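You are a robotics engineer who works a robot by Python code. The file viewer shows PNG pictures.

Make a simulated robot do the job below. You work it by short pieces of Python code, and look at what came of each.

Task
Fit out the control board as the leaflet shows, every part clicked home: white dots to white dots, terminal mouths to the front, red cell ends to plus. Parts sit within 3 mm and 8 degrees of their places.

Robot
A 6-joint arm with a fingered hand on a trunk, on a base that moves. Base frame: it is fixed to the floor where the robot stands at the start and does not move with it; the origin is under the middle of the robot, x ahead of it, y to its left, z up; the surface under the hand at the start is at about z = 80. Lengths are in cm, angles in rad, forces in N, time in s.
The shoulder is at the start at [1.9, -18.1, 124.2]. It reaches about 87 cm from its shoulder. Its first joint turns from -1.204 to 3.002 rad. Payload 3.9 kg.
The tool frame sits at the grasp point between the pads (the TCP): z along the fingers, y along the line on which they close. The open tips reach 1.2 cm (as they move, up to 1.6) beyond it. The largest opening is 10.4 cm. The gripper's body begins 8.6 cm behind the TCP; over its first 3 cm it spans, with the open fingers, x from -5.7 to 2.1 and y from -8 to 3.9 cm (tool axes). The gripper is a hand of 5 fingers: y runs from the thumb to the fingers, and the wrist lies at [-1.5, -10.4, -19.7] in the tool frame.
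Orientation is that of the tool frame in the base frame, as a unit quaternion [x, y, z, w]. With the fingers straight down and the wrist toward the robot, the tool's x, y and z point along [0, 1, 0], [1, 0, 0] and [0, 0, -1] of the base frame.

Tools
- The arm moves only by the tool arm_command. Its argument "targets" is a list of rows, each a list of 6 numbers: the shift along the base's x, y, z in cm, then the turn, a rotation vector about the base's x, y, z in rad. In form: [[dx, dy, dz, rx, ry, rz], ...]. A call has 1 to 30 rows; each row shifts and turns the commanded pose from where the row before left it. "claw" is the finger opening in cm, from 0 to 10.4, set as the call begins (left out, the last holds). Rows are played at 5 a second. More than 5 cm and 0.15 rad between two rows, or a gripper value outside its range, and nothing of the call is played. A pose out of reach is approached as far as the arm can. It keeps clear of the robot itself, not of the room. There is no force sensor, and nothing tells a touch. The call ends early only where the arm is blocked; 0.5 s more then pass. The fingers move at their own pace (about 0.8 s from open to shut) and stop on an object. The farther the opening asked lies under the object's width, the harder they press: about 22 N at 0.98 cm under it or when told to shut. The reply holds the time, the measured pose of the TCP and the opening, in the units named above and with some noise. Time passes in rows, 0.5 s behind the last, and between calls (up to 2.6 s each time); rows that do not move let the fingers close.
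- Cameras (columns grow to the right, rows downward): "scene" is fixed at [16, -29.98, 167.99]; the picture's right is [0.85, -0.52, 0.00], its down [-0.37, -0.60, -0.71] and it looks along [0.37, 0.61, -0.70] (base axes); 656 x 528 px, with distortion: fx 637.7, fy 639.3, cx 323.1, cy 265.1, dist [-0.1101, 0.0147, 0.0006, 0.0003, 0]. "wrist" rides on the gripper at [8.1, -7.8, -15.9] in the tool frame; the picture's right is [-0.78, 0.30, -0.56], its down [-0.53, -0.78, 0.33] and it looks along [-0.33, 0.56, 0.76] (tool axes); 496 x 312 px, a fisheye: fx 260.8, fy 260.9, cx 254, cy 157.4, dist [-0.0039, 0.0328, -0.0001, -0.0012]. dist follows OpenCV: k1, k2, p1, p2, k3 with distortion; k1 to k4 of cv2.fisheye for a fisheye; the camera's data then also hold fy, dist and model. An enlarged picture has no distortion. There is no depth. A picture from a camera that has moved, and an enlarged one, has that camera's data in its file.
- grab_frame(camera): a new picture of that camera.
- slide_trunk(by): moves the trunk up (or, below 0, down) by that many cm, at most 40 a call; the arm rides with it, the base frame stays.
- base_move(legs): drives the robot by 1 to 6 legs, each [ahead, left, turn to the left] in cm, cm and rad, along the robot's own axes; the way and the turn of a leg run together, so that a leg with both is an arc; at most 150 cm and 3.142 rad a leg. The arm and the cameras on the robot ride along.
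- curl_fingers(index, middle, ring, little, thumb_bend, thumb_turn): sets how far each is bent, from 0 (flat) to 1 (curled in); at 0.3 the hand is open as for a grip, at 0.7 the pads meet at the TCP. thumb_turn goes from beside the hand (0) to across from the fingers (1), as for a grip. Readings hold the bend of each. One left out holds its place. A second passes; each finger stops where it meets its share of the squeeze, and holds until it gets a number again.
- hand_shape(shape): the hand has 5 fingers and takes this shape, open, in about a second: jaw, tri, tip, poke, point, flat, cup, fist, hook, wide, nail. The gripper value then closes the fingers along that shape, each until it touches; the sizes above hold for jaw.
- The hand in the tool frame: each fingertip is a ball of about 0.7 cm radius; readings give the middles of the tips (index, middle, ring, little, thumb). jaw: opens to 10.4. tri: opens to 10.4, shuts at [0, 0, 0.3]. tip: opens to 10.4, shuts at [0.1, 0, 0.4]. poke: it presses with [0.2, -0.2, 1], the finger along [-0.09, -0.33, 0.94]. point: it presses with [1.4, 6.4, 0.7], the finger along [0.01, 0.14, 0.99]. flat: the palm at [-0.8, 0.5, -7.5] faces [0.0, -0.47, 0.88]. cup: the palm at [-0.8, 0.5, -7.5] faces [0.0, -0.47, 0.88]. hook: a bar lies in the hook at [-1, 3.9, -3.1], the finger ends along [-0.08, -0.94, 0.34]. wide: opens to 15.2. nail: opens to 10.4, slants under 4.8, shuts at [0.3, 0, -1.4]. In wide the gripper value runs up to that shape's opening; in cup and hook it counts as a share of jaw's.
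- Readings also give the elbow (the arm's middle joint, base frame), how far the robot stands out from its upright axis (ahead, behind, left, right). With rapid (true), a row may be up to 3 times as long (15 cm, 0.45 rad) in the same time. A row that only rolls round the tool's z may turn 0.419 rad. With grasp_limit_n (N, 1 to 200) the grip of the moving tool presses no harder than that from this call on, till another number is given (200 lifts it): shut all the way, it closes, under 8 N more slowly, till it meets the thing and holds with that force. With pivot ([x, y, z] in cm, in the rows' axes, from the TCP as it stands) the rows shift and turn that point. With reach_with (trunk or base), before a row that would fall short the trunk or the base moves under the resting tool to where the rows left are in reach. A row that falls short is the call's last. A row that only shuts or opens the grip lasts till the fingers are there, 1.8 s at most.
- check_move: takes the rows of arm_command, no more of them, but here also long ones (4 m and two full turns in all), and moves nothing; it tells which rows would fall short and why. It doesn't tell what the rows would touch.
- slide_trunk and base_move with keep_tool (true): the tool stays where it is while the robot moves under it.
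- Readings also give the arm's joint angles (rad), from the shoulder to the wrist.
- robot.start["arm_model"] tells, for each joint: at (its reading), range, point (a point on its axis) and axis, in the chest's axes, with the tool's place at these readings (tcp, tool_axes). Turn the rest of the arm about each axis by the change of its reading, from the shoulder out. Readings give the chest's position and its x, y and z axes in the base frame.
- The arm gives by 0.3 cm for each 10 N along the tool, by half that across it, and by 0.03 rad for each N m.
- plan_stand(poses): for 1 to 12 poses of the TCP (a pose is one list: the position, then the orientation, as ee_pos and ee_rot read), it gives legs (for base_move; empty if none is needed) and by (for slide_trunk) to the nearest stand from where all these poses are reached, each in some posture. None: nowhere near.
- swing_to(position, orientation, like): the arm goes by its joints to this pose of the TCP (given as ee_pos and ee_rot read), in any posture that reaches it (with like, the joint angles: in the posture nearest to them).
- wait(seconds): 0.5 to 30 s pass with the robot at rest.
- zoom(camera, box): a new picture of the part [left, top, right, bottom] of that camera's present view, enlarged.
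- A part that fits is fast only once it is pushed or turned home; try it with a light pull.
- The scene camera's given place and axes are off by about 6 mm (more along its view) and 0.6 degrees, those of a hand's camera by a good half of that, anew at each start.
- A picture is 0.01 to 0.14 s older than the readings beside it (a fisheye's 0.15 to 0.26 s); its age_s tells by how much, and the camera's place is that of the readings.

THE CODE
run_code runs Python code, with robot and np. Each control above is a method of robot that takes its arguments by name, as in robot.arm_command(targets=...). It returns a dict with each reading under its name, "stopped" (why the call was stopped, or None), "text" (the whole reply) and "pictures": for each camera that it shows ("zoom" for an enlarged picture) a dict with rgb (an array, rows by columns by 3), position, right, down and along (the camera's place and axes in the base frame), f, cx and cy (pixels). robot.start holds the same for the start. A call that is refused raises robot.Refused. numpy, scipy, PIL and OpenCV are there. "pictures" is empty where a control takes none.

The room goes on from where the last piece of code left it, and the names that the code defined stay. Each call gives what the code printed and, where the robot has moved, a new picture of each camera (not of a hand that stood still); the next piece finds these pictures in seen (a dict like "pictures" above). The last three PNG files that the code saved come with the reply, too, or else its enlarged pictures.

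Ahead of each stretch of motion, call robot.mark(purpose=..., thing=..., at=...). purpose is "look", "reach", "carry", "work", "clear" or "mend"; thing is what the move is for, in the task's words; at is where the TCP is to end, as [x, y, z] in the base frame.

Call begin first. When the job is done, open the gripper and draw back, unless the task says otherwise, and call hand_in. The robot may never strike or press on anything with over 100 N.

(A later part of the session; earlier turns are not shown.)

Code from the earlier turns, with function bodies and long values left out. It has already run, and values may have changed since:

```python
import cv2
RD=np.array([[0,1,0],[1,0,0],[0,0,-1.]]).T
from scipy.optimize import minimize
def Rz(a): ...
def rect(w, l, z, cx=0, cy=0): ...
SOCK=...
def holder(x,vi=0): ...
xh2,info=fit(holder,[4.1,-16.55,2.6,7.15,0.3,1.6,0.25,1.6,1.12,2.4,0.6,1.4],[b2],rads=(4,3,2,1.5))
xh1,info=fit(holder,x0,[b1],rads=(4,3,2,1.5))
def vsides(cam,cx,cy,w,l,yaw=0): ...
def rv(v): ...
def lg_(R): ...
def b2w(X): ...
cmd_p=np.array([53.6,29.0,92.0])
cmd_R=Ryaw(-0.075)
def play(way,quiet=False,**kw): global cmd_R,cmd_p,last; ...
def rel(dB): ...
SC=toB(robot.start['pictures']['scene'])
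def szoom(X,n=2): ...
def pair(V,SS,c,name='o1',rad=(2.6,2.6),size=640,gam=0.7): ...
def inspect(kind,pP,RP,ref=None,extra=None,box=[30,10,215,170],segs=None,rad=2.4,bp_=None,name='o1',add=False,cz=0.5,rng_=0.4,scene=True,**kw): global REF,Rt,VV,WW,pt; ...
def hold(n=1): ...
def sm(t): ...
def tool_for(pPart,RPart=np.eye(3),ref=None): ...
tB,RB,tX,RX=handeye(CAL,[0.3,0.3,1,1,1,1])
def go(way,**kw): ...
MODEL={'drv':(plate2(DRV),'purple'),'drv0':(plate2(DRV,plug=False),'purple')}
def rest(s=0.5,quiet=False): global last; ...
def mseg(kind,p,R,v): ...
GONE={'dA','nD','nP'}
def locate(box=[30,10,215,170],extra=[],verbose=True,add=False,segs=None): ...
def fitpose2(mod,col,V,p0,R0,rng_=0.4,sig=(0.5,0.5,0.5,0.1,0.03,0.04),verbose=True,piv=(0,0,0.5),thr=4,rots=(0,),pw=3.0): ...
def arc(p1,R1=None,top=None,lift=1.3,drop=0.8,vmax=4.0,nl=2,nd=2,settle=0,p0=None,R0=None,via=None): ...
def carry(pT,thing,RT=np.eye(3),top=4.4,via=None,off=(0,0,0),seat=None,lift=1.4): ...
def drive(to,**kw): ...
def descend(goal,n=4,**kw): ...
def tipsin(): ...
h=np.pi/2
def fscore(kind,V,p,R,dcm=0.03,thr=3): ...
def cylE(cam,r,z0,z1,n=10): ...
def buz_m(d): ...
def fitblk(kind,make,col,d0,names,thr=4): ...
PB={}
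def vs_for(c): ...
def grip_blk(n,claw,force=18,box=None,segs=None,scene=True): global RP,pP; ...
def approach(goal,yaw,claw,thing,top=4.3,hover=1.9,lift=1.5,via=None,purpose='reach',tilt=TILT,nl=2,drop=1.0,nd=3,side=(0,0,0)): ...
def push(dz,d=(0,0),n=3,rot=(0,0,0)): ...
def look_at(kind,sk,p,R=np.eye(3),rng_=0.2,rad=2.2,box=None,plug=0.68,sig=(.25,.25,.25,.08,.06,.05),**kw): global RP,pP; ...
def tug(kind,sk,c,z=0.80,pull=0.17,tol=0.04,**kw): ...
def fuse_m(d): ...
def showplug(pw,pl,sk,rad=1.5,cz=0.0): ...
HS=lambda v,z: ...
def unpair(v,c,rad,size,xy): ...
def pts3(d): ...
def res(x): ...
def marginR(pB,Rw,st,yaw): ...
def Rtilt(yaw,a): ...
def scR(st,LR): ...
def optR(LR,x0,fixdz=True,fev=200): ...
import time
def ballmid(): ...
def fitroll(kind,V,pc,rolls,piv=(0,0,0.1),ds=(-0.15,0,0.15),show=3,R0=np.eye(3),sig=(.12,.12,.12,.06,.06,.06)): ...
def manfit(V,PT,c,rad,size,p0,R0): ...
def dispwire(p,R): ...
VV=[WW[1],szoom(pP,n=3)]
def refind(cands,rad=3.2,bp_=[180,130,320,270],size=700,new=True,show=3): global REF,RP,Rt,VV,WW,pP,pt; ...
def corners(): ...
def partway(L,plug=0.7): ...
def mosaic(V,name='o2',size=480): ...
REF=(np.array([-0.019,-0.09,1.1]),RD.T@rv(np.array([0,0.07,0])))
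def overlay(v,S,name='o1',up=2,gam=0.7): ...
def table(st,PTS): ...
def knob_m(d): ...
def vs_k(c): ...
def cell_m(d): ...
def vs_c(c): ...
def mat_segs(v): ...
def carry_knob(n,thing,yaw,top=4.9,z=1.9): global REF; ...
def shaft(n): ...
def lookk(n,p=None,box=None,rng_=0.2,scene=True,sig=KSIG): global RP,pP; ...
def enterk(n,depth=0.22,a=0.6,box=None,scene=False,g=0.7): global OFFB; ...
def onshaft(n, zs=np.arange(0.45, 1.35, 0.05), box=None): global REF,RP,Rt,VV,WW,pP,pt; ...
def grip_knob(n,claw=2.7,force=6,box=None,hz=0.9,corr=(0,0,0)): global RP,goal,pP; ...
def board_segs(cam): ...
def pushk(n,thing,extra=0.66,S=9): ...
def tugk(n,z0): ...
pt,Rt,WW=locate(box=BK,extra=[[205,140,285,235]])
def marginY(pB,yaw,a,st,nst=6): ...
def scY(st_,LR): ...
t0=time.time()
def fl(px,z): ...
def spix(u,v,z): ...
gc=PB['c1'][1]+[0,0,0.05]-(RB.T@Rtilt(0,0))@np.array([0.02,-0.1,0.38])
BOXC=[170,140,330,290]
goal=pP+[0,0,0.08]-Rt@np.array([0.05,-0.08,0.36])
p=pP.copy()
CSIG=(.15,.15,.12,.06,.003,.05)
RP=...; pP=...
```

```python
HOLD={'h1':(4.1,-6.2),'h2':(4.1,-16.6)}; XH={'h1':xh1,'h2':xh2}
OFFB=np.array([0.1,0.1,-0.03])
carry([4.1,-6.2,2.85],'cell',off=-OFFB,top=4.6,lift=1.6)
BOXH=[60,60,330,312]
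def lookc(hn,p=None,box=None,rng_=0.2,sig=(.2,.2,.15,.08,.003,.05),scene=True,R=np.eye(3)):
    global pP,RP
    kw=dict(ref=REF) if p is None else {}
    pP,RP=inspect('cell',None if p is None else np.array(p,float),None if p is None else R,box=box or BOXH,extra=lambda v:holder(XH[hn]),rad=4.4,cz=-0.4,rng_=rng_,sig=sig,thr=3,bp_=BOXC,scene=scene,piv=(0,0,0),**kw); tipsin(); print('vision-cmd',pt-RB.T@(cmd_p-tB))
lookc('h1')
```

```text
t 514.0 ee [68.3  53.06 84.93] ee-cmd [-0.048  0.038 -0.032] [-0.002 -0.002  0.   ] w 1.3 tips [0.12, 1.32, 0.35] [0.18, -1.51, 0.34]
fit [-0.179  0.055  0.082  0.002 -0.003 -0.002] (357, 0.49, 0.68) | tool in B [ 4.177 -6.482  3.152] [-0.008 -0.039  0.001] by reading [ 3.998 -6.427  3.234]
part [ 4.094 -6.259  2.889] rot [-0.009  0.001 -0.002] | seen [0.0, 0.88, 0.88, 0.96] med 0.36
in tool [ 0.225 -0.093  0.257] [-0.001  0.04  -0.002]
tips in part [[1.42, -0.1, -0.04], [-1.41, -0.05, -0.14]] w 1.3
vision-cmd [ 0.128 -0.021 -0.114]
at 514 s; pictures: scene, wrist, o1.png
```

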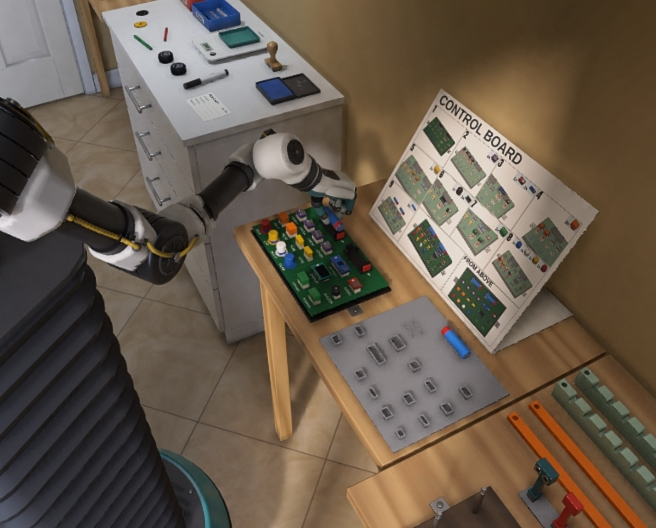

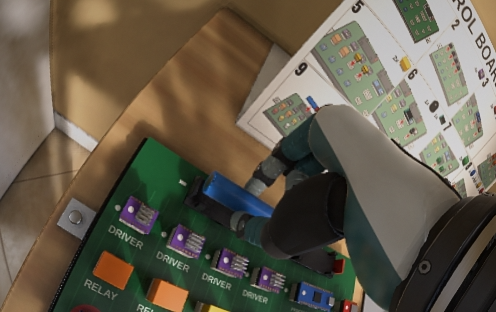

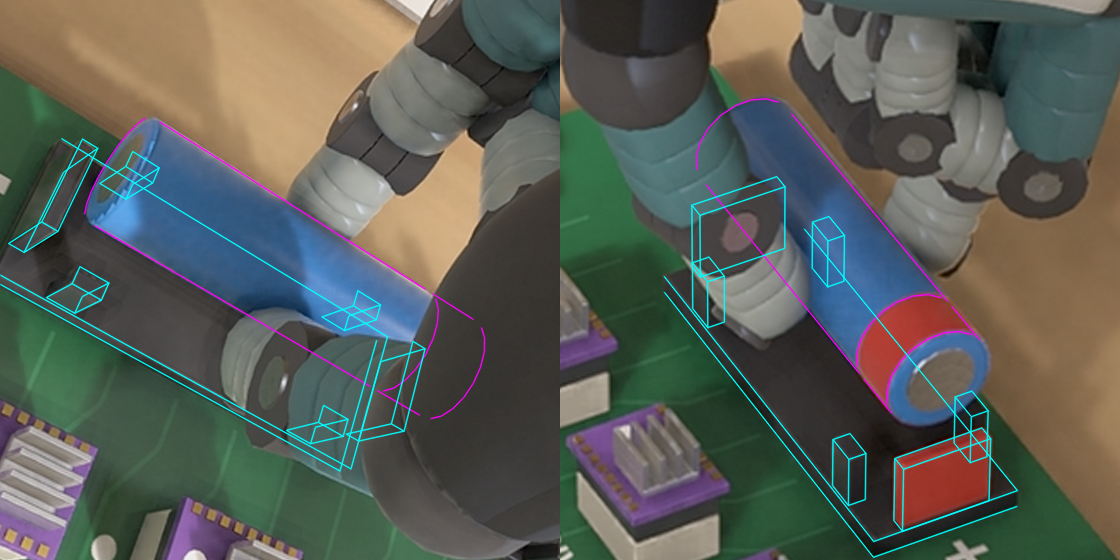

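```python
_bs2=board_segs; HDONE=set()
def board_segs(cam):
    cam=np.array(cam); S=list(_bs2(cam)); v={'position':cam}
    for n,k in(('drv1','drv0'),('drv2','drv0'),('drv3','drv0'),('drv4','drv0'),('proc','proc')):
        cx,cy,w,l=SOCK[n]; b=rect(w+.6,l+.6,0,cx,cy); S+=[b[i] for i in vsides(cam,cx,cy,w+.6,l+.6)]
        S+=[s for s in mseg(k,np.array([cx,cy,0.8]),np.eye(3),v) if np.linalg.norm(s[1]-s[0])>1.2]
    for hn,(cx,cy) in HOLD.items():
        sd=vsides(cam,cx,cy,2.555,7.155); b=rect(2.555,7.155,0,cx,cy); S+=[b[i] for i in sd]
    return np.array(S)
BOXH=[90,130,360,312]
lookc('h1')
overlay(WW[0],board_segs(WW[0]['position']),'o2',up=2)
```

```text
fit [-0.186  0.021  0.015  0.002 -0.005 -0.002] (870, 0.36, 0.76) | tool in B [ 4.184 -6.448  3.218] [-0.007 -0.036  0.001] by reading [ 3.998 -6.427  3.234]
part [ 4.12  -6.242  2.904] rot [-0.002  0.003 -0.002] | seen [0.0, 0.87, 0.92, 0.92] med 0.27
in tool [ 0.208 -0.076  0.31 ] [ 0.005  0.04  -0.003]
tips in part [[1.4, -0.08, 0.02], [-1.43, -0.03, -0.09]] w 1.3
vision-cmd [ 0.136  0.013 -0.047]
at 514 s; pictures: o1.png, o2.png
```

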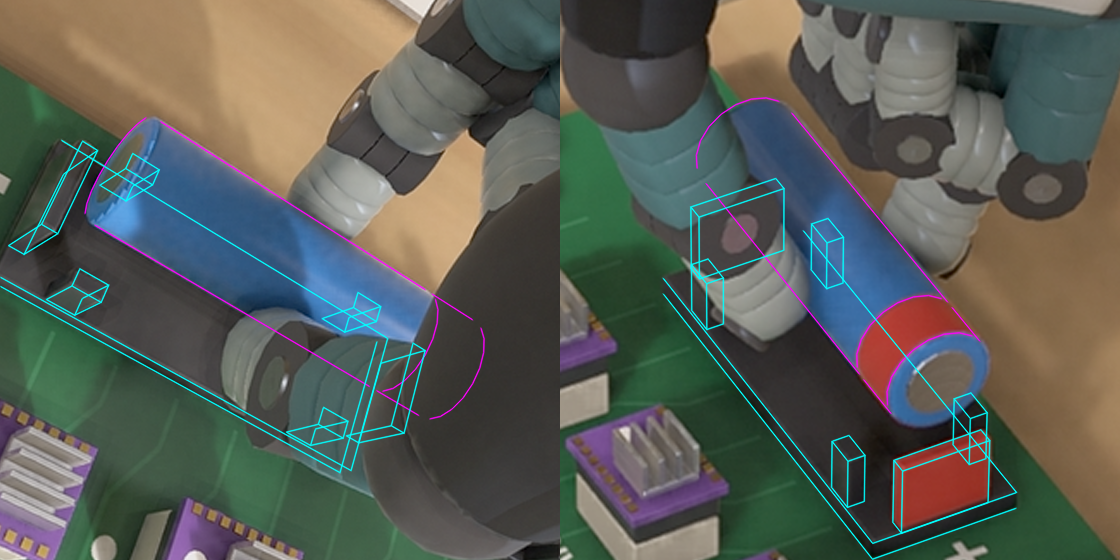

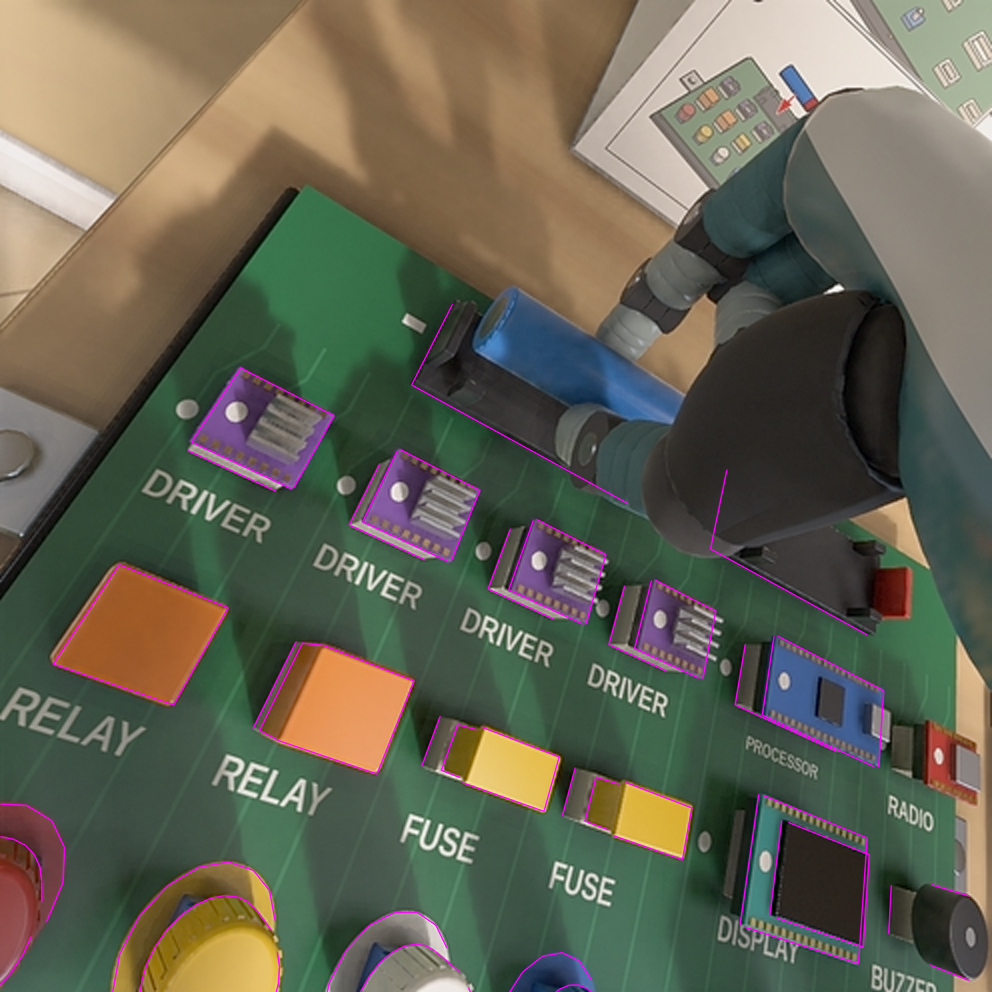

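```python
def lowerc(hn,z,a=0.6,g=0.7,n=3,**kw):
    global OFFB
    m=pt-RB.T@(cmd_p-tB); OFFB=OFFB*(1-a)+m*a; c=HOLD[hn]
    d=np.array([c[0]-pP[0],c[1]-pP[1],z-pP[2]])+(m-OFFB)
    w=-lg_(RP)*np.array([g,0,g]); R1=rv(RB@w)@cmd_R; d=d-np.cross(w,pP-pt)
    go([(rel(np.r_[d[:2]*min(1,i*2/n),d[2]*(i/n)**1.2]),R1) for i in range(1,n+1)],quiet=True); rest(quiet=True)
    lookc(hn,**kw); print('OFFB',OFFB)
lowerc('h1',2.2,a=0.7)
```

```text
fit [-0.267  0.03   0.006  0.001 -0.006 -0.001] (878, 0.36, 0.77) | tool in B [ 4.299 -6.364  2.516] [-0.007 -0.036  0.   ] by reading [ 4.032 -6.334  2.524]
part [ 4.233 -6.169  2.175] rot [-0.006  0.004 -0.011] | seen [0.0, 0.87, 0.92, 0.9] med 0.4
in tool [ 0.197 -0.079  0.337] [ 0.001  0.04  -0.011]
tips in part [[1.4, -0.06, 0.04], [-1.43, -0.03, -0.06]] w 1.3
vision-cmd [ 0.259  0.081 -0.04 ]
OFFB [ 0.125  0.039 -0.042]
at 515 s; pictures: scene, wrist, o1.png
```

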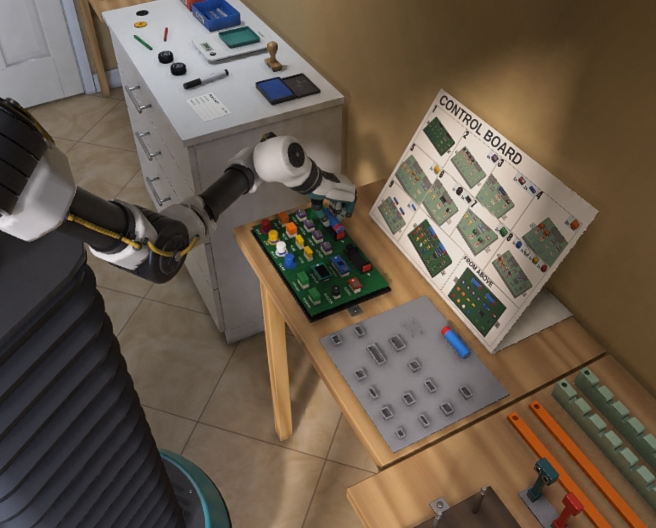

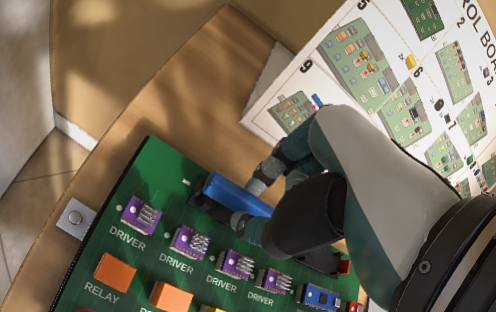

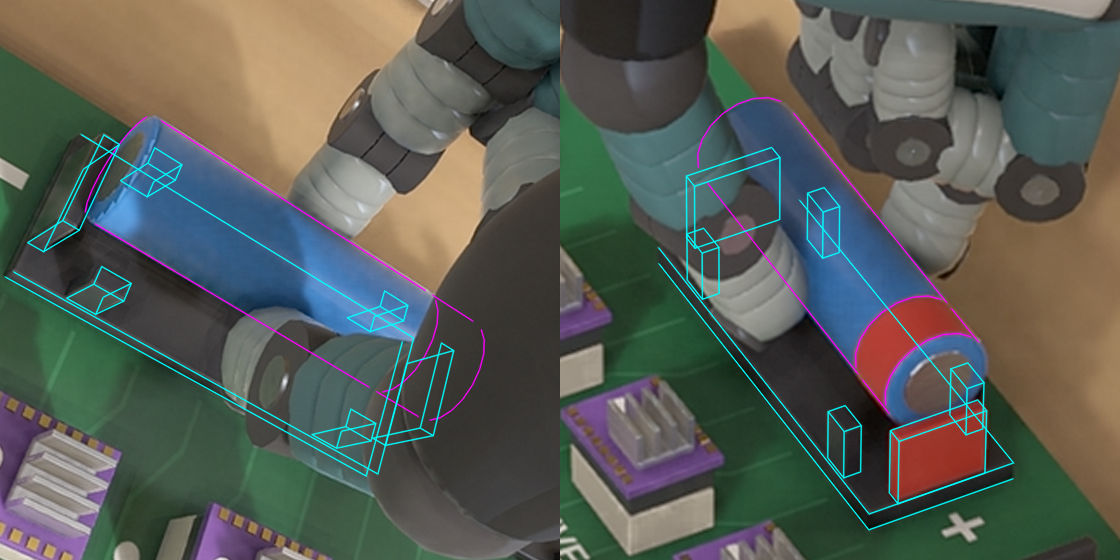

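```python
lowerc('h1',1.45,a=0.7,rng_=0.3)
```

```text
fit [-0.169 -0.078 -0.007  0.001 -0.007 -0.   ] (896, 0.36, 0.76) | tool in B [ 4.191 -6.388  2.09 ] [-0.001 -0.034  0.009] by reading [ 4.022 -6.466  2.084]
part [ 4.129 -6.182  1.833] rot [ 0.018  0.006 -0.012] | seen [0.0, 0.85, 0.92, 0.92] med 0.27
in tool [ 0.206 -0.069  0.255] [ 0.018  0.04  -0.021]
tips in part [[1.39, -0.06, -0.04], [-1.44, -0.06, -0.14]] w 1.31
vision-cmd [0.241 0.076 0.259]
OFFB [ 0.219  0.069 -0.04 ]
at 517 s; pictures: scene, wrist, o1.png
```

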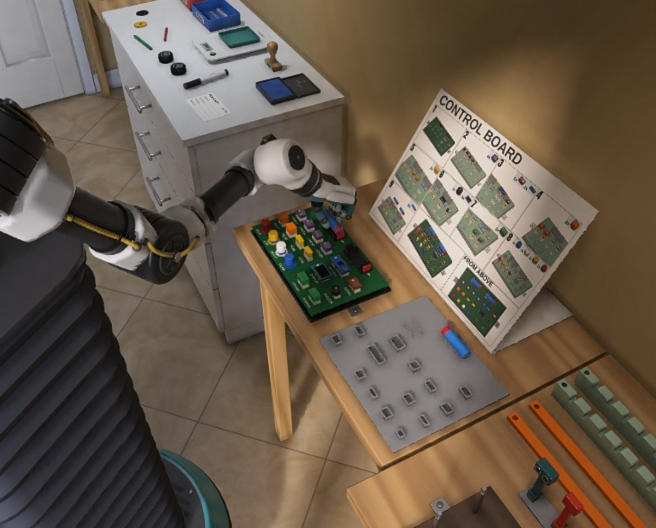

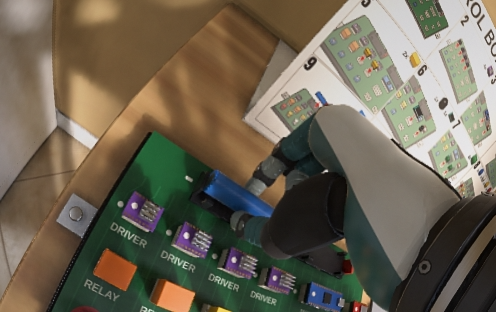

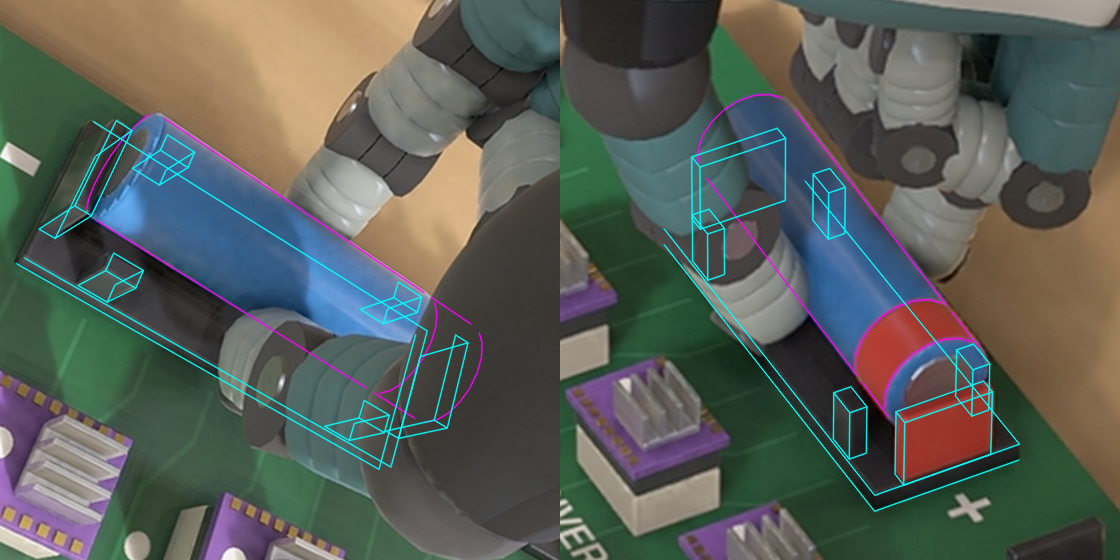

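```python
robot.mark(purpose='work',thing='cell',at=b2w(pt-[0,0,0.58]).round(1).tolist())
go([(rel([-0.02,-0.01,-0.12]),cmd_R),(rel([-0.04,-0.03,-0.4]),cmd_R)],claw=0,grasp_limit_n=11,quiet=True); rest(quiet=True)
lookc('h1',p=[4.1,-6.2,1.65],rng_=0.3); print(last['fingertips'][0],last['fingertips'][4])
```

```text
fit [-0.256  0.061  0.202  0.001 -0.008 -0.002] (889, 0.35, 0.77) | tool in B [ 4.164 -6.375  1.94 ] [ 0.001 -0.038  0.009] by reading [ 3.91  -6.314  2.144]
part [ 4.122 -6.187  1.766] rot [ 0.035 -0.    -0.011] | seen [0.0, 0.81, 0.92, 0.79] med 0.28
in tool [ 0.188 -0.046  0.172] [ 0.034  0.037 -0.02 ]
tips in part [[1.37, -0.05, -0.12], [-1.38, -0.04, -0.2]] w 1.36
vision-cmd [0.255 0.119 0.509]
[0.12, 1.32, 0.35] [0.18, -1.43, 0.32]
at 518 s; pictures: scene, wrist, o1.png
```

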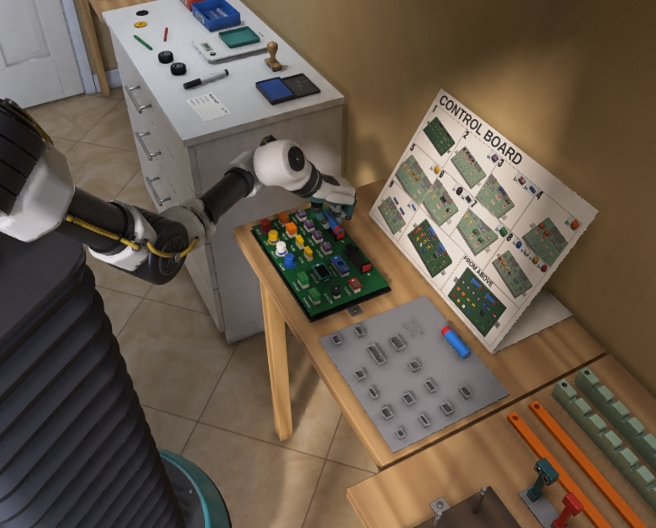

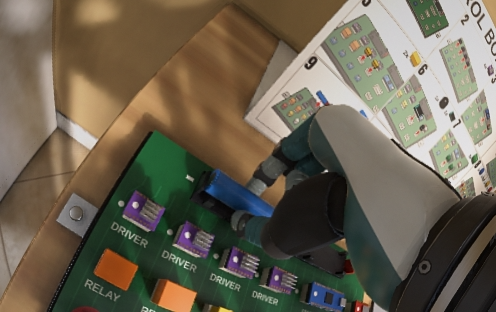

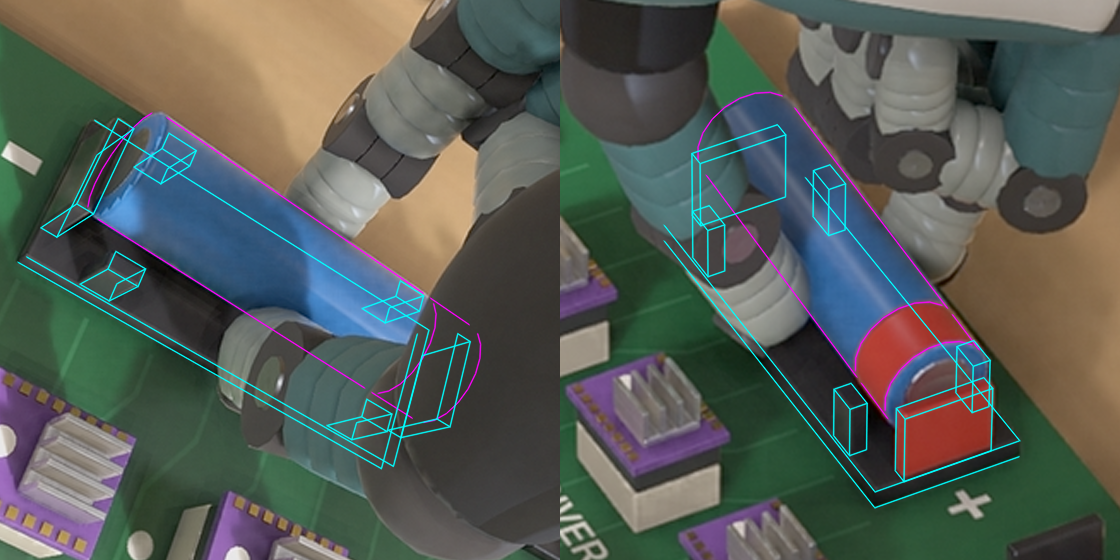

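```python
go([(rel([0.0,0.02,0.45]),cmd_R),(rel([0.0,0.04,0.8]),cmd_R),(rel([0.0,0.04,0.88]),cmd_R),(rel([0.0,0.04,0.88]),cmd_R)],claw=0,grasp_limit_n=5,quiet=True)
go([(cmd_p,cmd_R),(rel([0,0.03,0.7]),cmd_R),(rel([0,0.06,1.35]),cmd_R)],claw=2.3,quiet=True)
play(hold(1),claw=0.4,grasp_limit_n=22,quiet=True); rest()
def findc(hn,zs=(1.25,1.6,1.95),pits=(-0.15,-0.07,0,0.07,0.15),box=None,bp_=None,R0=np.eye(3),scene=True):
    global pt,Rt,WW,VV,pP,RP,REF
    c=HOLD[hn]; pt,Rt,WW=locate(box=box or BOXH,extra=[bp_ or BOXC]); VV=[WW[1],szoom([*c,1.5],n=3)]; V=VV if scene else VV[:1]
    C=sorted([(fscore('cell',V,np.array([c[0]+du,c[1],z]),rv(np.array([pi_,0,0]))),du,z,pi_) for du in(-0.15,0,0.15) for z in np.arange(min(zs),max(zs)+0.01,0.1) for pi_ in pits],reverse=True)
    out=[]
    for s,du,z,pi_ in C[:3]:
        p,R,SS=fitpose2(*MODEL['cell'],V,np.array([c[0]+du,c[1],z]),rv(np.array([pi_,0,0])),rng_=1e-9,sig=(.15,.08,.15,.06,.003,.05),thr=3,piv=(0,0,0),verbose=False); out.append((fscore('cell',V,p,R),p,R,SS))
    out.sort(key=lambda o:-o[0]); _,pP,RP,SS=out[0]; REF=(Rt.T@(pP-pt),Rt.T@RP)
    print('cell',pP,lg_(RP),[round(o[0],2) for o in out]); tipsin(); print('vision-cmd',pt-RB.T@(cmd_p-tB))
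    pair(VV,[[mseg('cell',pP,RP,v),holder(XH[hn])] for v in VV],pP-[0,0,0.4],rad=(4.4,4.4),size=640)
findc('h1',zs=(1.7,2.1))
```

```text
t 523.3 ee [68.21 53.12 85.33] ee-cmd [-0.004  0.02  -0.027] [-0.003  0.003  0.001] w 0.37 tips [0.09, 0.93, 0.52] [-0.04, -0.89, 0.32]
fit [-0.146  0.001  0.048  0.    -0.004 -0.   ] (883, 0.35, 0.76) | tool in B [ 4.05  -6.375  3.585] [-0.002 -0.033  0.009] by reading [ 3.904 -6.374  3.634]
cell [ 4.129 -6.206  1.762] [-0.028 -0.001  0.034] [np.float64(1.68), np.float64(1.68), np.float64(1.67)]
tips in part [[0.86, -0.14, 1.33], [-0.96, -0.23, 1.47]] w 0.37
vision-cmd [ 0.141  0.019 -0.076]
at 525 s; pictures: scene, wrist, o1.png
```

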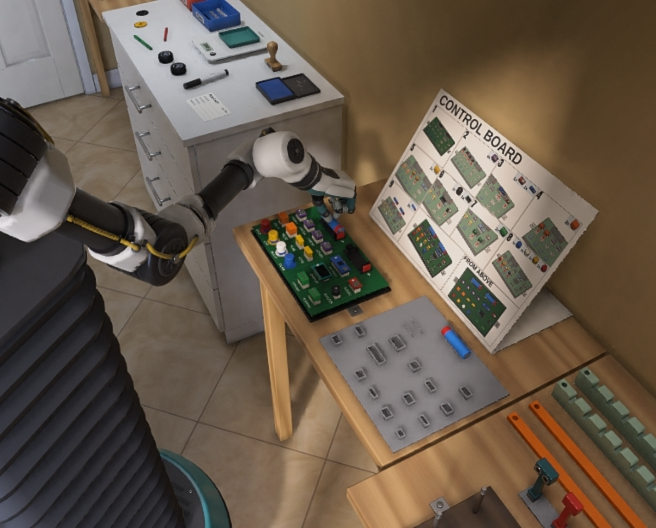

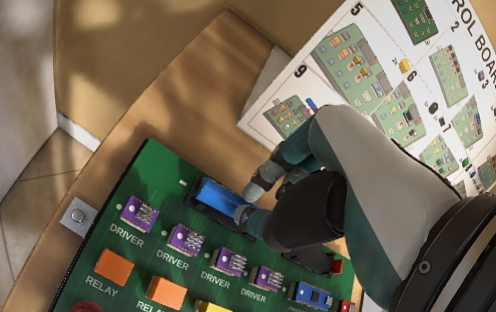

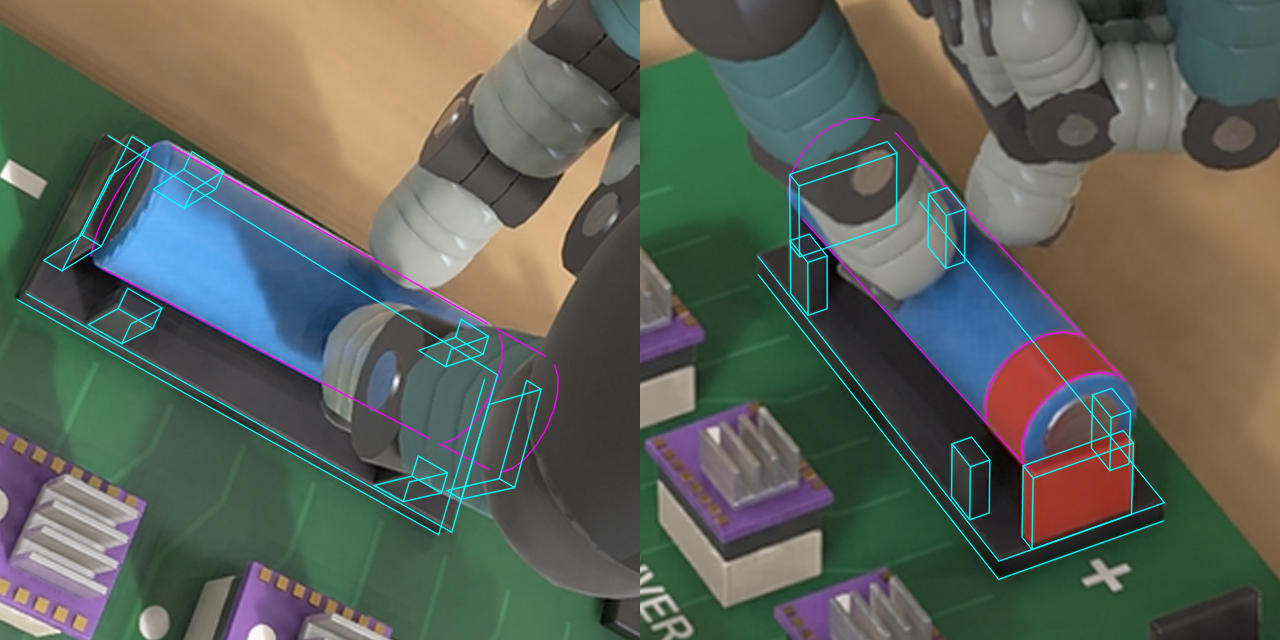

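```python
OFFB=np.array([0.18,0.05,-0.05])
go([(rel([0.02,0.14,-0.2]),cmd_R),(rel([0.02,0.16,-0.65]),cmd_R),(rel([0.0,0.15,-1.15]),cmd_R),(rel([-0.02,0.13,-1.55]),cmd_R)],quiet=True); rest(quiet=True)
findc('h1',zs=(1.15,1.8)); print(last['fingertips'][0],last['fingertips'][4])
```

```text
fit [-0.217 -0.043  0.095  0.    -0.006 -0.002] (890, 0.37, 0.76) | tool in B [ 4.131 -6.199  2.538] [-0.    -0.039  0.009] by reading [ 3.914 -6.243  2.634]
cell [ 4.101 -6.191  1.235] [-0.008 -0.    -0.009] [np.float64(1.63), np.float64(1.63), np.float64(1.61)]
tips in part [[0.97, 0.11, 0.86], [-0.93, 0.04, 0.97]] w 0.29
vision-cmd [0.242 0.065 0.427]
[0.11, 0.92, 0.48] [0.07, -0.97, 0.3]
at 529 s; pictures: scene, wrist, o1.png
```

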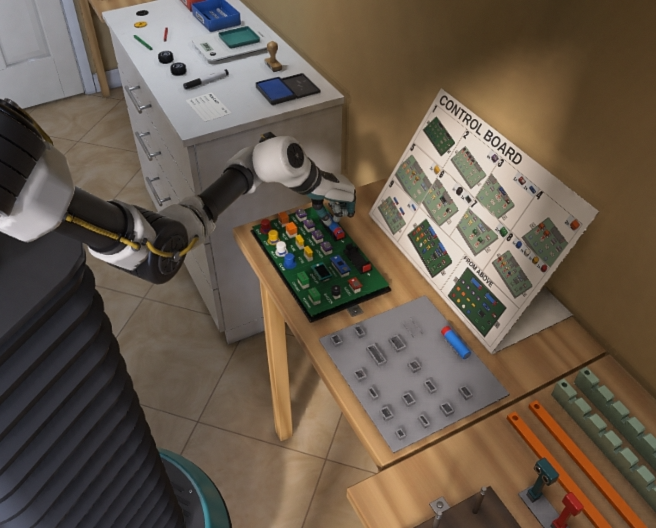

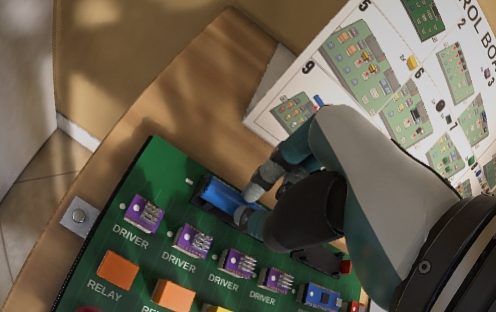

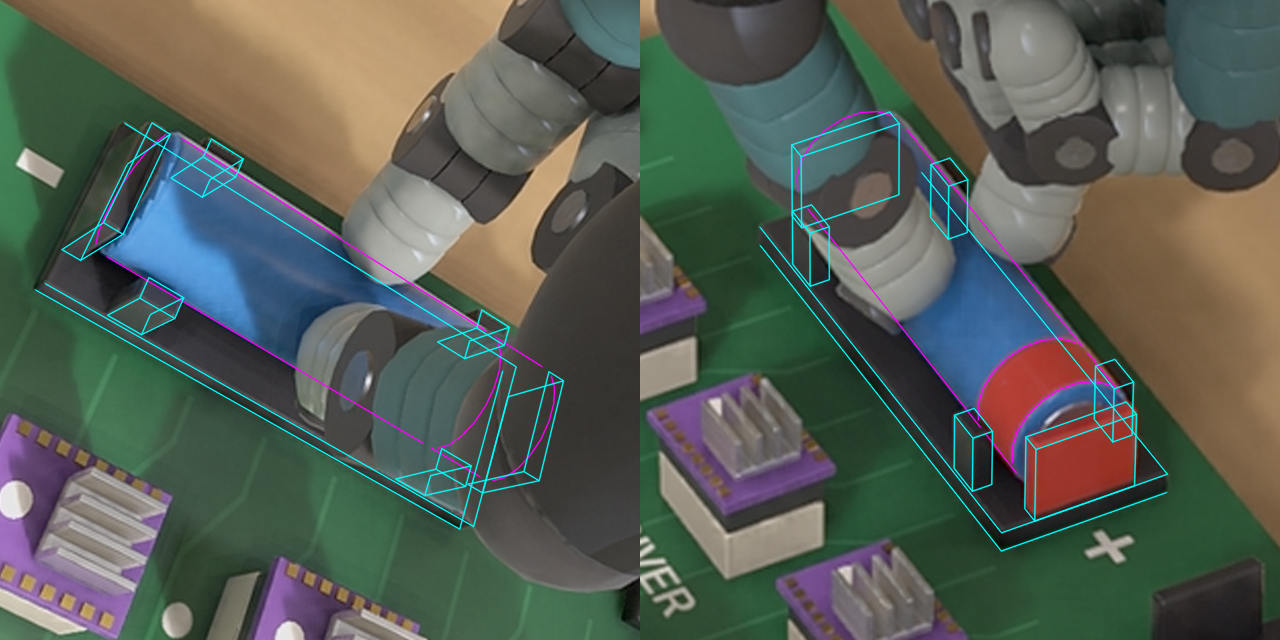

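```python
def sray(u,v):
    K=np.array([[637.7,0,323.1],[0,639.3,265.1],[0,0,1]]); a=cv2.undistortPoints(np.array([[[u,v]]],float),K,np.array([-0.1101,0.0147,0.0006,0.0003,0]))[0,0]
    return SC['position'],SC['along']+SC['right']*a[0]+SC['down']*a[1]
def onz(u,v,z): P,d=sray(u,v); return P+d*(z-P[2])/d[2]
bl,br=onz(370,215,-1.25),onz(493,351,-1.25); print(bl,br)
e=(bl-br)/np.linalg.norm(bl-br)
for b,px in((bl,(443,89)),(br,(599,209))):
    P,d=sray(*px); T=P+d*((b-P)@e)/(d@e); print('top',T,'lean',np.degrees(np.arctan2(np.linalg.norm((T-b)[:2]),(T-b)[2])))
LR=[((9.29,-41.9,0.4),-h,0),((9.29,-41.9,3.5),-h,0),((6.7,-29,4.6),0,0),((4.1,-16.6,4.6),h,0),((4.1,-16.6,2.5),h,0),((4.1,-16.6,2.5),0,0),((4.1,-16.6,4.0),0,0)]
for st_ in[(2.93,45.09,0.557,9.5),(8,45,0.557,9.5),(10,43,0.557,9.5),(12,42,0.557,9.5),(10,40,0.557,9.5),(12,42,0.65,9.5),(15,40,0.67,9.5),(8,42,0.5,9.5)]:
    print(st_,['%.2f/%.2f'%marginY(X,y,a,st_,nst=3)[:2] for X,y,a in LR])
```

```text
[14.011 -4.65  -1.25 ] [ 14.563 -45.961  -1.25 ]
top [29.222 -4.447 24.675] lean 30.40536555597247
top [ 29.547 -45.761  24.742] lean 29.966296488055992
(2.93, 45.09, 0.557, 9.5) ['-0.02/-0.02', '0.44/0.12', '0.61/0.41', '0.59/0.15', '0.56/0.08', '0.34/0.41', '0.35/0.43']
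(8, 45, 0.557, 9.5) ['0.50/0.24', '0.39/0.27', '0.53/0.43', '0.55/0.29', '0.59/0.27', '0.25/0.43', '0.25/0.44']
(10, 43, 0.557, 9.5) ['0.42/0.28', '0.31/0.31', '0.46/0.43', '0.55/0.33', '0.58/0.31', '0.16/0.43', '0.17/0.44']
(12, 42, 0.557, 9.5) ['0.36/0.32', '0.26/0.34', '0.40/0.42', '0.55/0.36', '0.54/0.35', '0.09/0.43', '0.10/0.43']
(10, 40, 0.557, 9.5) ['0.40/0.29', '0.29/0.32', '0.39/0.44', '0.54/0.33', '0.53/0.31', '0.12/0.42', '0.12/0.43']
(12, 42, 0.65, 9.5) ['0.31/0.32', '0.22/0.32', '0.45/0.37', '0.65/0.36', '0.64/0.35', '0.16/0.43', '0.17/0.44']
(15, 40, 0.67, 9.5) ['0.23/0.35', '0.14/0.33', '0.35/0.36', '0.60/0.39', '0.57/0.39', '0.06/0.42', '0.06/0.43']
(8, 42, 0.5, 9.5) ['0.52/0.22', '0.40/0.27', '0.43/0.45', '0.53/0.28', '0.54/0.25', '0.15/0.41', '0.15/0.43']
at 529 s; pictures: none, as the robot has not moved
```

```python
go([(rel([0,0,-0.2]),cmd_R),(rel([0,0,-0.2]),cmd_R)],quiet=True)
robot.mark(purpose='clear',thing='cell',at=rel([0,0,3.4]).round(1).tolist())
go([(rel([0,0,0.7]),cmd_R),(rel([0,-0.2,2.0]),cmd_R),(rel([0,-0.6,3.2]),cmd_R)],quiet=True); HDONE.add('h1')
PB['c2']=('cell',np.array([9.29,-41.92,-0.17]),Rz(np.pi))
BTW=np.array([0.0,-0.08,0.32]); gc=PB['c2'][1]+[0,0,0.42]-(RB.T@Rtilt(-h,0))@BTW
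robot.mark(purpose='reach',thing='cell',at=b2w(gc).round(1).tolist())
drive((8.0,44.8,0.557))
PRE=0; approach(gc,-h,7.6,'cell',top=5.2,hover=2.0,lift=0,nl=0)
BOXW=[130,110,380,312]
pP,RP=inspect('cell',PB['c2'][1],PB['c2'][2],box=[20,20,300,300],segs=mat_segs,rng_=0.1,rad=5.5,sig=(.1,.1,.03,.01,.003,.02),thr=4,cz=0,bp_=[170,130,330,290],piv=(0,0,0)); tipsin(); print('vision-cmd',pt-RB.T@(cmd_p-tB))
```

```text
{'time_s': 532.7, 'stopped': None, 'ee_pos': [73.27, 52.42, 86.83], 'robot x, y, heading': [7.65, 44.81, 0.558], 'chest position': [5.49, 43.1, 133.81]}
t 536.6 ee [70.87 17.07 84.16] ee-cmd [ 0.023 -0.127 -0.098] [ 0.001  0.005 -0.001] w 7.5 tips [-0.04, 4.5, 0.43] [-0.01, -4.69, 0.3]
fit [ 0.168  0.126 -0.075  0.     0.001  0.001] (132, 0.13, 0.95) | tool in B [  9.155 -42.24    2.55 ] [-0.03  -0.024 -1.573] by reading [  9.322 -42.114   2.475]
part [  9.281 -41.916  -0.148] rot [ 0.     0.    -0.001] | seen [0.95, 0.65, 0.17, 0.7] med 0.4
in tool [ 0.135 -0.417  2.685] [-0.024  0.03  -1.569]
tips in part [[0.17, 4.84, 2.42], [0.13, -4.35, 2.24]] w 7.5
vision-cmd [-0.135 -0.251 -0.023]
at 537 s; pictures: scene, wrist, o1.png
```

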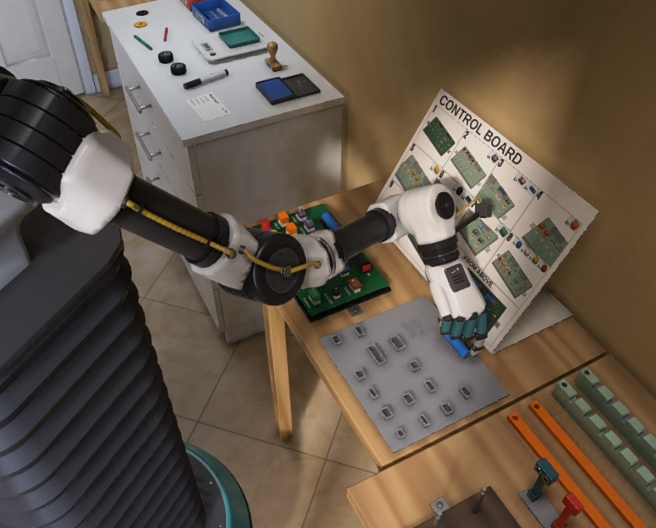

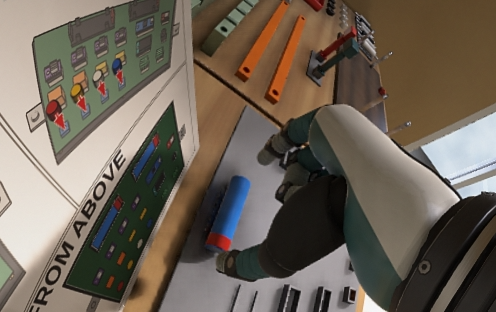

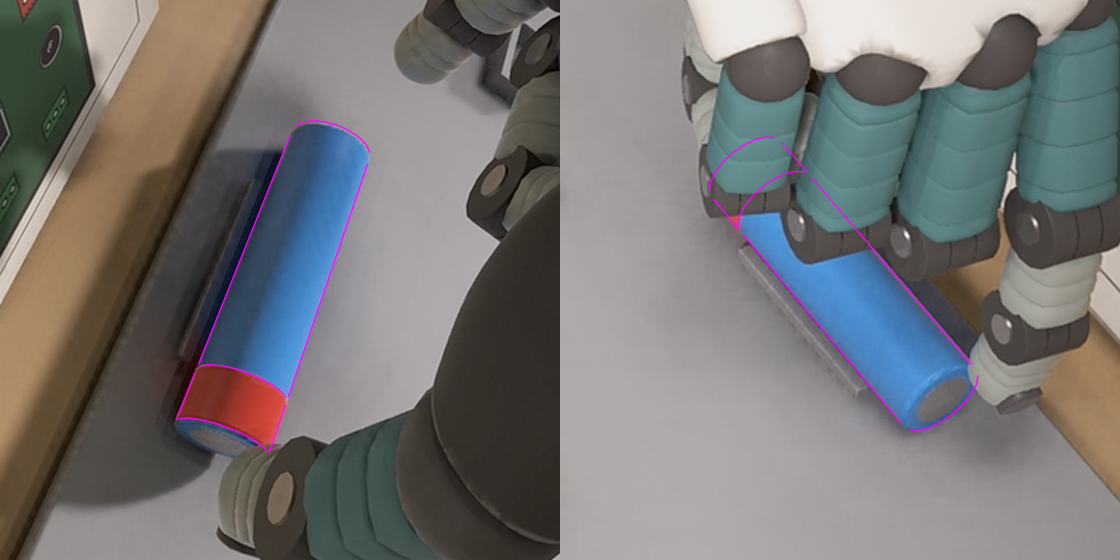

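```python
p=pP.copy(); R_=RP.copy()
goal=pP+[0,0,0.42]-Rt@np.array([0.0,-0.11,0.36]); d=goal-pt; R1=rv(RB@np.array([0.015,0,0]))@cmd_R
way=[(rel([d[0]*min(1,t*2),d[1]*min(1,t*2),d[2]*(0.5*t+0.5*sm(t))]),R1) for t in(0.25,0.5,0.75,1,1)]
go(way,quiet=True); rest()
BOXN=[160,120,360,312]
pP,RP=inspect('cell',p,R_,box=BOXN,segs=mat_segs,rng_=0.1,rad=5.5,sig=(.1,.1,.03,.01,.003,.02),thr=4,cz=0,bp_=[170,130,330,290],piv=(0,0,0)); tipsin(); print('vision-cmd',pt-RB.T@(cmd_p-tB))
```

```text
t 538.7 ee [70.91 17.34 82.29] ee-cmd [-0.081 -0.074 -0.054] [-0.004  0.001 -0.001] w 7.5 tips [-0.04, 4.5, 0.43] [-0.01, -4.69, 0.3]
fit [ 0.096  0.026  0.05   0.    -0.001 -0.   ] (367, 0.16, 0.98) | tool in B [  9.247 -41.868   0.555] [-0.021 -0.018 -1.572] by reading [  9.342 -41.842   0.605]
part [  9.293 -41.896  -0.148] rot [-0.001  0.    -0.001] | seen [1.0, 0.59, 0.07, 0.37] med 0.17
in tool [0.048 0.011 0.704] [-0.017  0.021 -1.571]
tips in part [[0.09, 4.48, 0.38], [0.06, -4.71, 0.29]] w 7.5
vision-cmd [-0.171 -0.106 -0.103]
at 539 s; pictures: scene, wrist, o1.png
```

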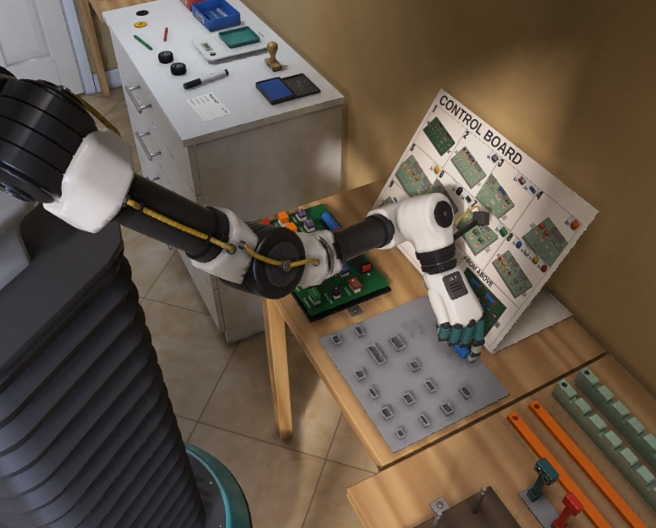

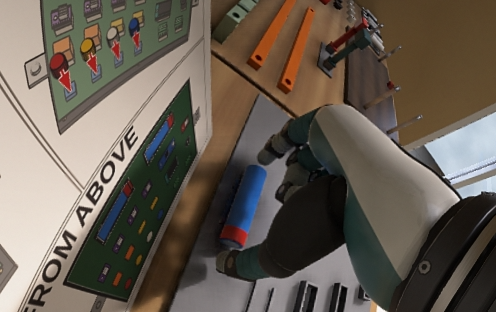

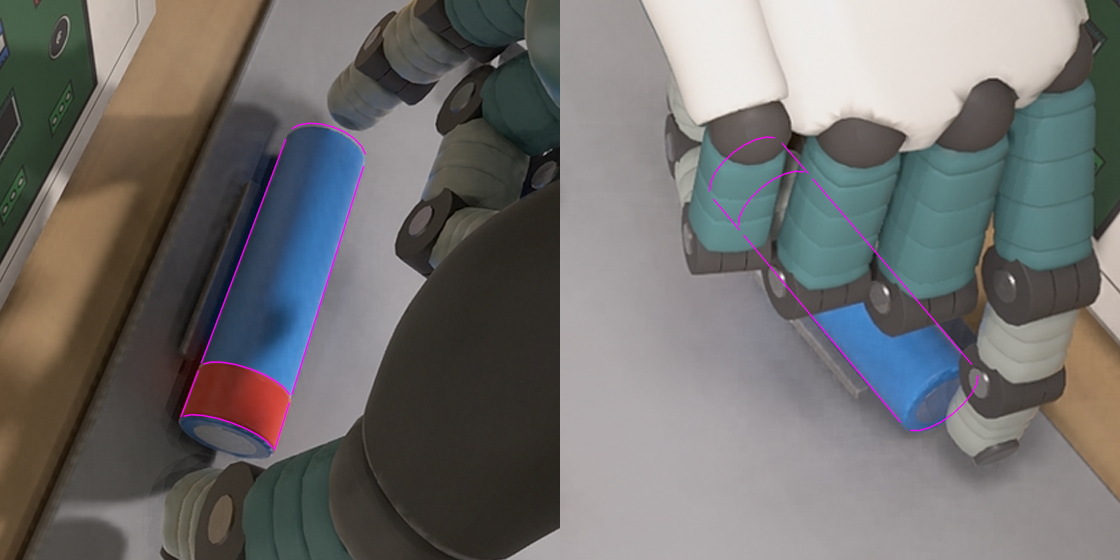

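```python
go([(rel([0.06,-0.05,0.1]),cmd_R),(rel([0.06,-0.05,0.1]),cmd_R)],quiet=True)
play(hold(1),claw=0,grasp_limit_n=6,quiet=True); rest(); GONE.add('c2')
pP,RP=inspect('cell',pP,RP,box=BOXN,segs=mat_segs,rng_=0.1,rad=5.5,sig=(.1,.15,.06,.03,.003,.03),thr=4,cz=0,bp_=[170,130,330,290],piv=(0,0,0)); tipsin(); print('vision-cmd',pt-RB.T@(cmd_p-tB))
```

```text
t 541.0 ee [71.07 17.31 82.52] ee-cmd [ 0.023 -0.049  0.077] [-0.004  0.001 -0.001] w 6.17 tips [0.11, 3.55, 0.4] [0.06, -4.04, 0.3]
fit [ 0.108  0.104  0.13   0.001 -0.001 -0.001] (346, 0.14, 0.98) | tool in B [  9.396 -41.964   0.705] [-0.021 -0.018 -1.571] by reading [  9.504 -41.86    0.835]
part [  9.323 -41.812  -0.173] rot [-0.004 -0.     0.006] | seen [0.92, 0.7, 0.13, 0.42] med 0.23
in tool [-0.071 -0.173  0.874] [-0.015  0.017 -1.565]
tips in part [[-0.16, 3.71, 0.55], [-0.15, -3.88, 0.49]] w 6.17
vision-cmd [-0.081 -0.151 -0.053]
at 541 s; pictures: scene, wrist, o1.png
```

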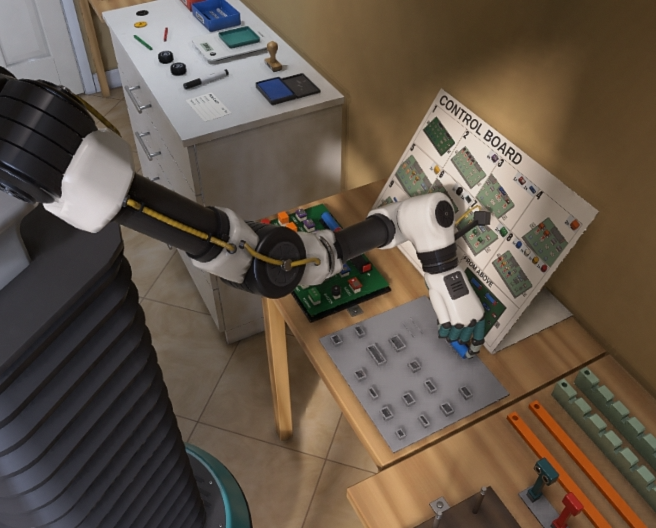

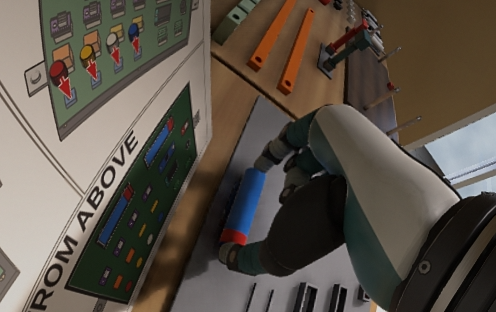

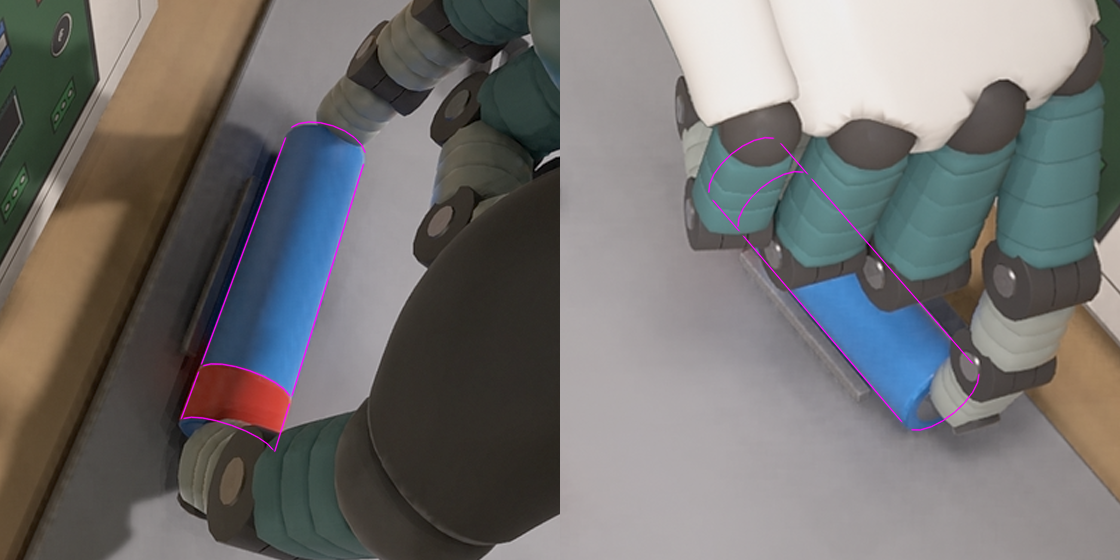

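```python
OFFB=np.array([0.05,0.05,-0.06])
ptg,Rtg=tool_for([4.1,-16.6,2.9]); ptg=ptg-OFFB; print(ptg,lg_(Rtg@RD.T))
robot.mark(purpose='carry',thing='cell',at=b2w(ptg-[0,0,1.0]).round(1).tolist())
way=arc(b2w(ptg),RB@Rtg,top=tB[2]+5.3,lift=1.7,drop=0.8,nd=2,nl=2,via=np.pi); print(len(way))
go(way,quiet=True); rest()
BOXH2=[110,80,340,310]; BOXC=[170,130,330,290]
lookc('h2',box=BOXH2)
```

```text
[  3.978 -16.494   3.837] [ 0.015 -0.017  1.565]
28
t 547.5 ee [67.6  43.1  85.59] ee-cmd [0.092 0.076 0.059] [ 0.001  0.004 -0.003] w 6.17 tips [0.11, 3.55, 0.4] [0.06, -4.04, 0.3]
fit [-0.073  0.153 -0.043  0.    -0.001  0.   ] (723, 0.23, 0.83) | tool in B [  4.138 -16.564   3.94 ] [ 0.019 -0.014  1.561] by reading [  4.064 -16.411   3.896]
part [  4.187 -16.748   2.964] rot [-0.013  0.005 -0.013] | seen [0.91, 0.97, 0.76, 0.9] med 0.32
in tool [-0.055 -0.204  0.971] [-0.026  0.028 -1.575]
tips in part [[-0.18, 3.73, 0.7], [-0.1, -3.86, 0.54]] w 6.17
vision-cmd [ 0.159 -0.07   0.102]
at 547 s; pictures: scene, wrist, o1.png
```

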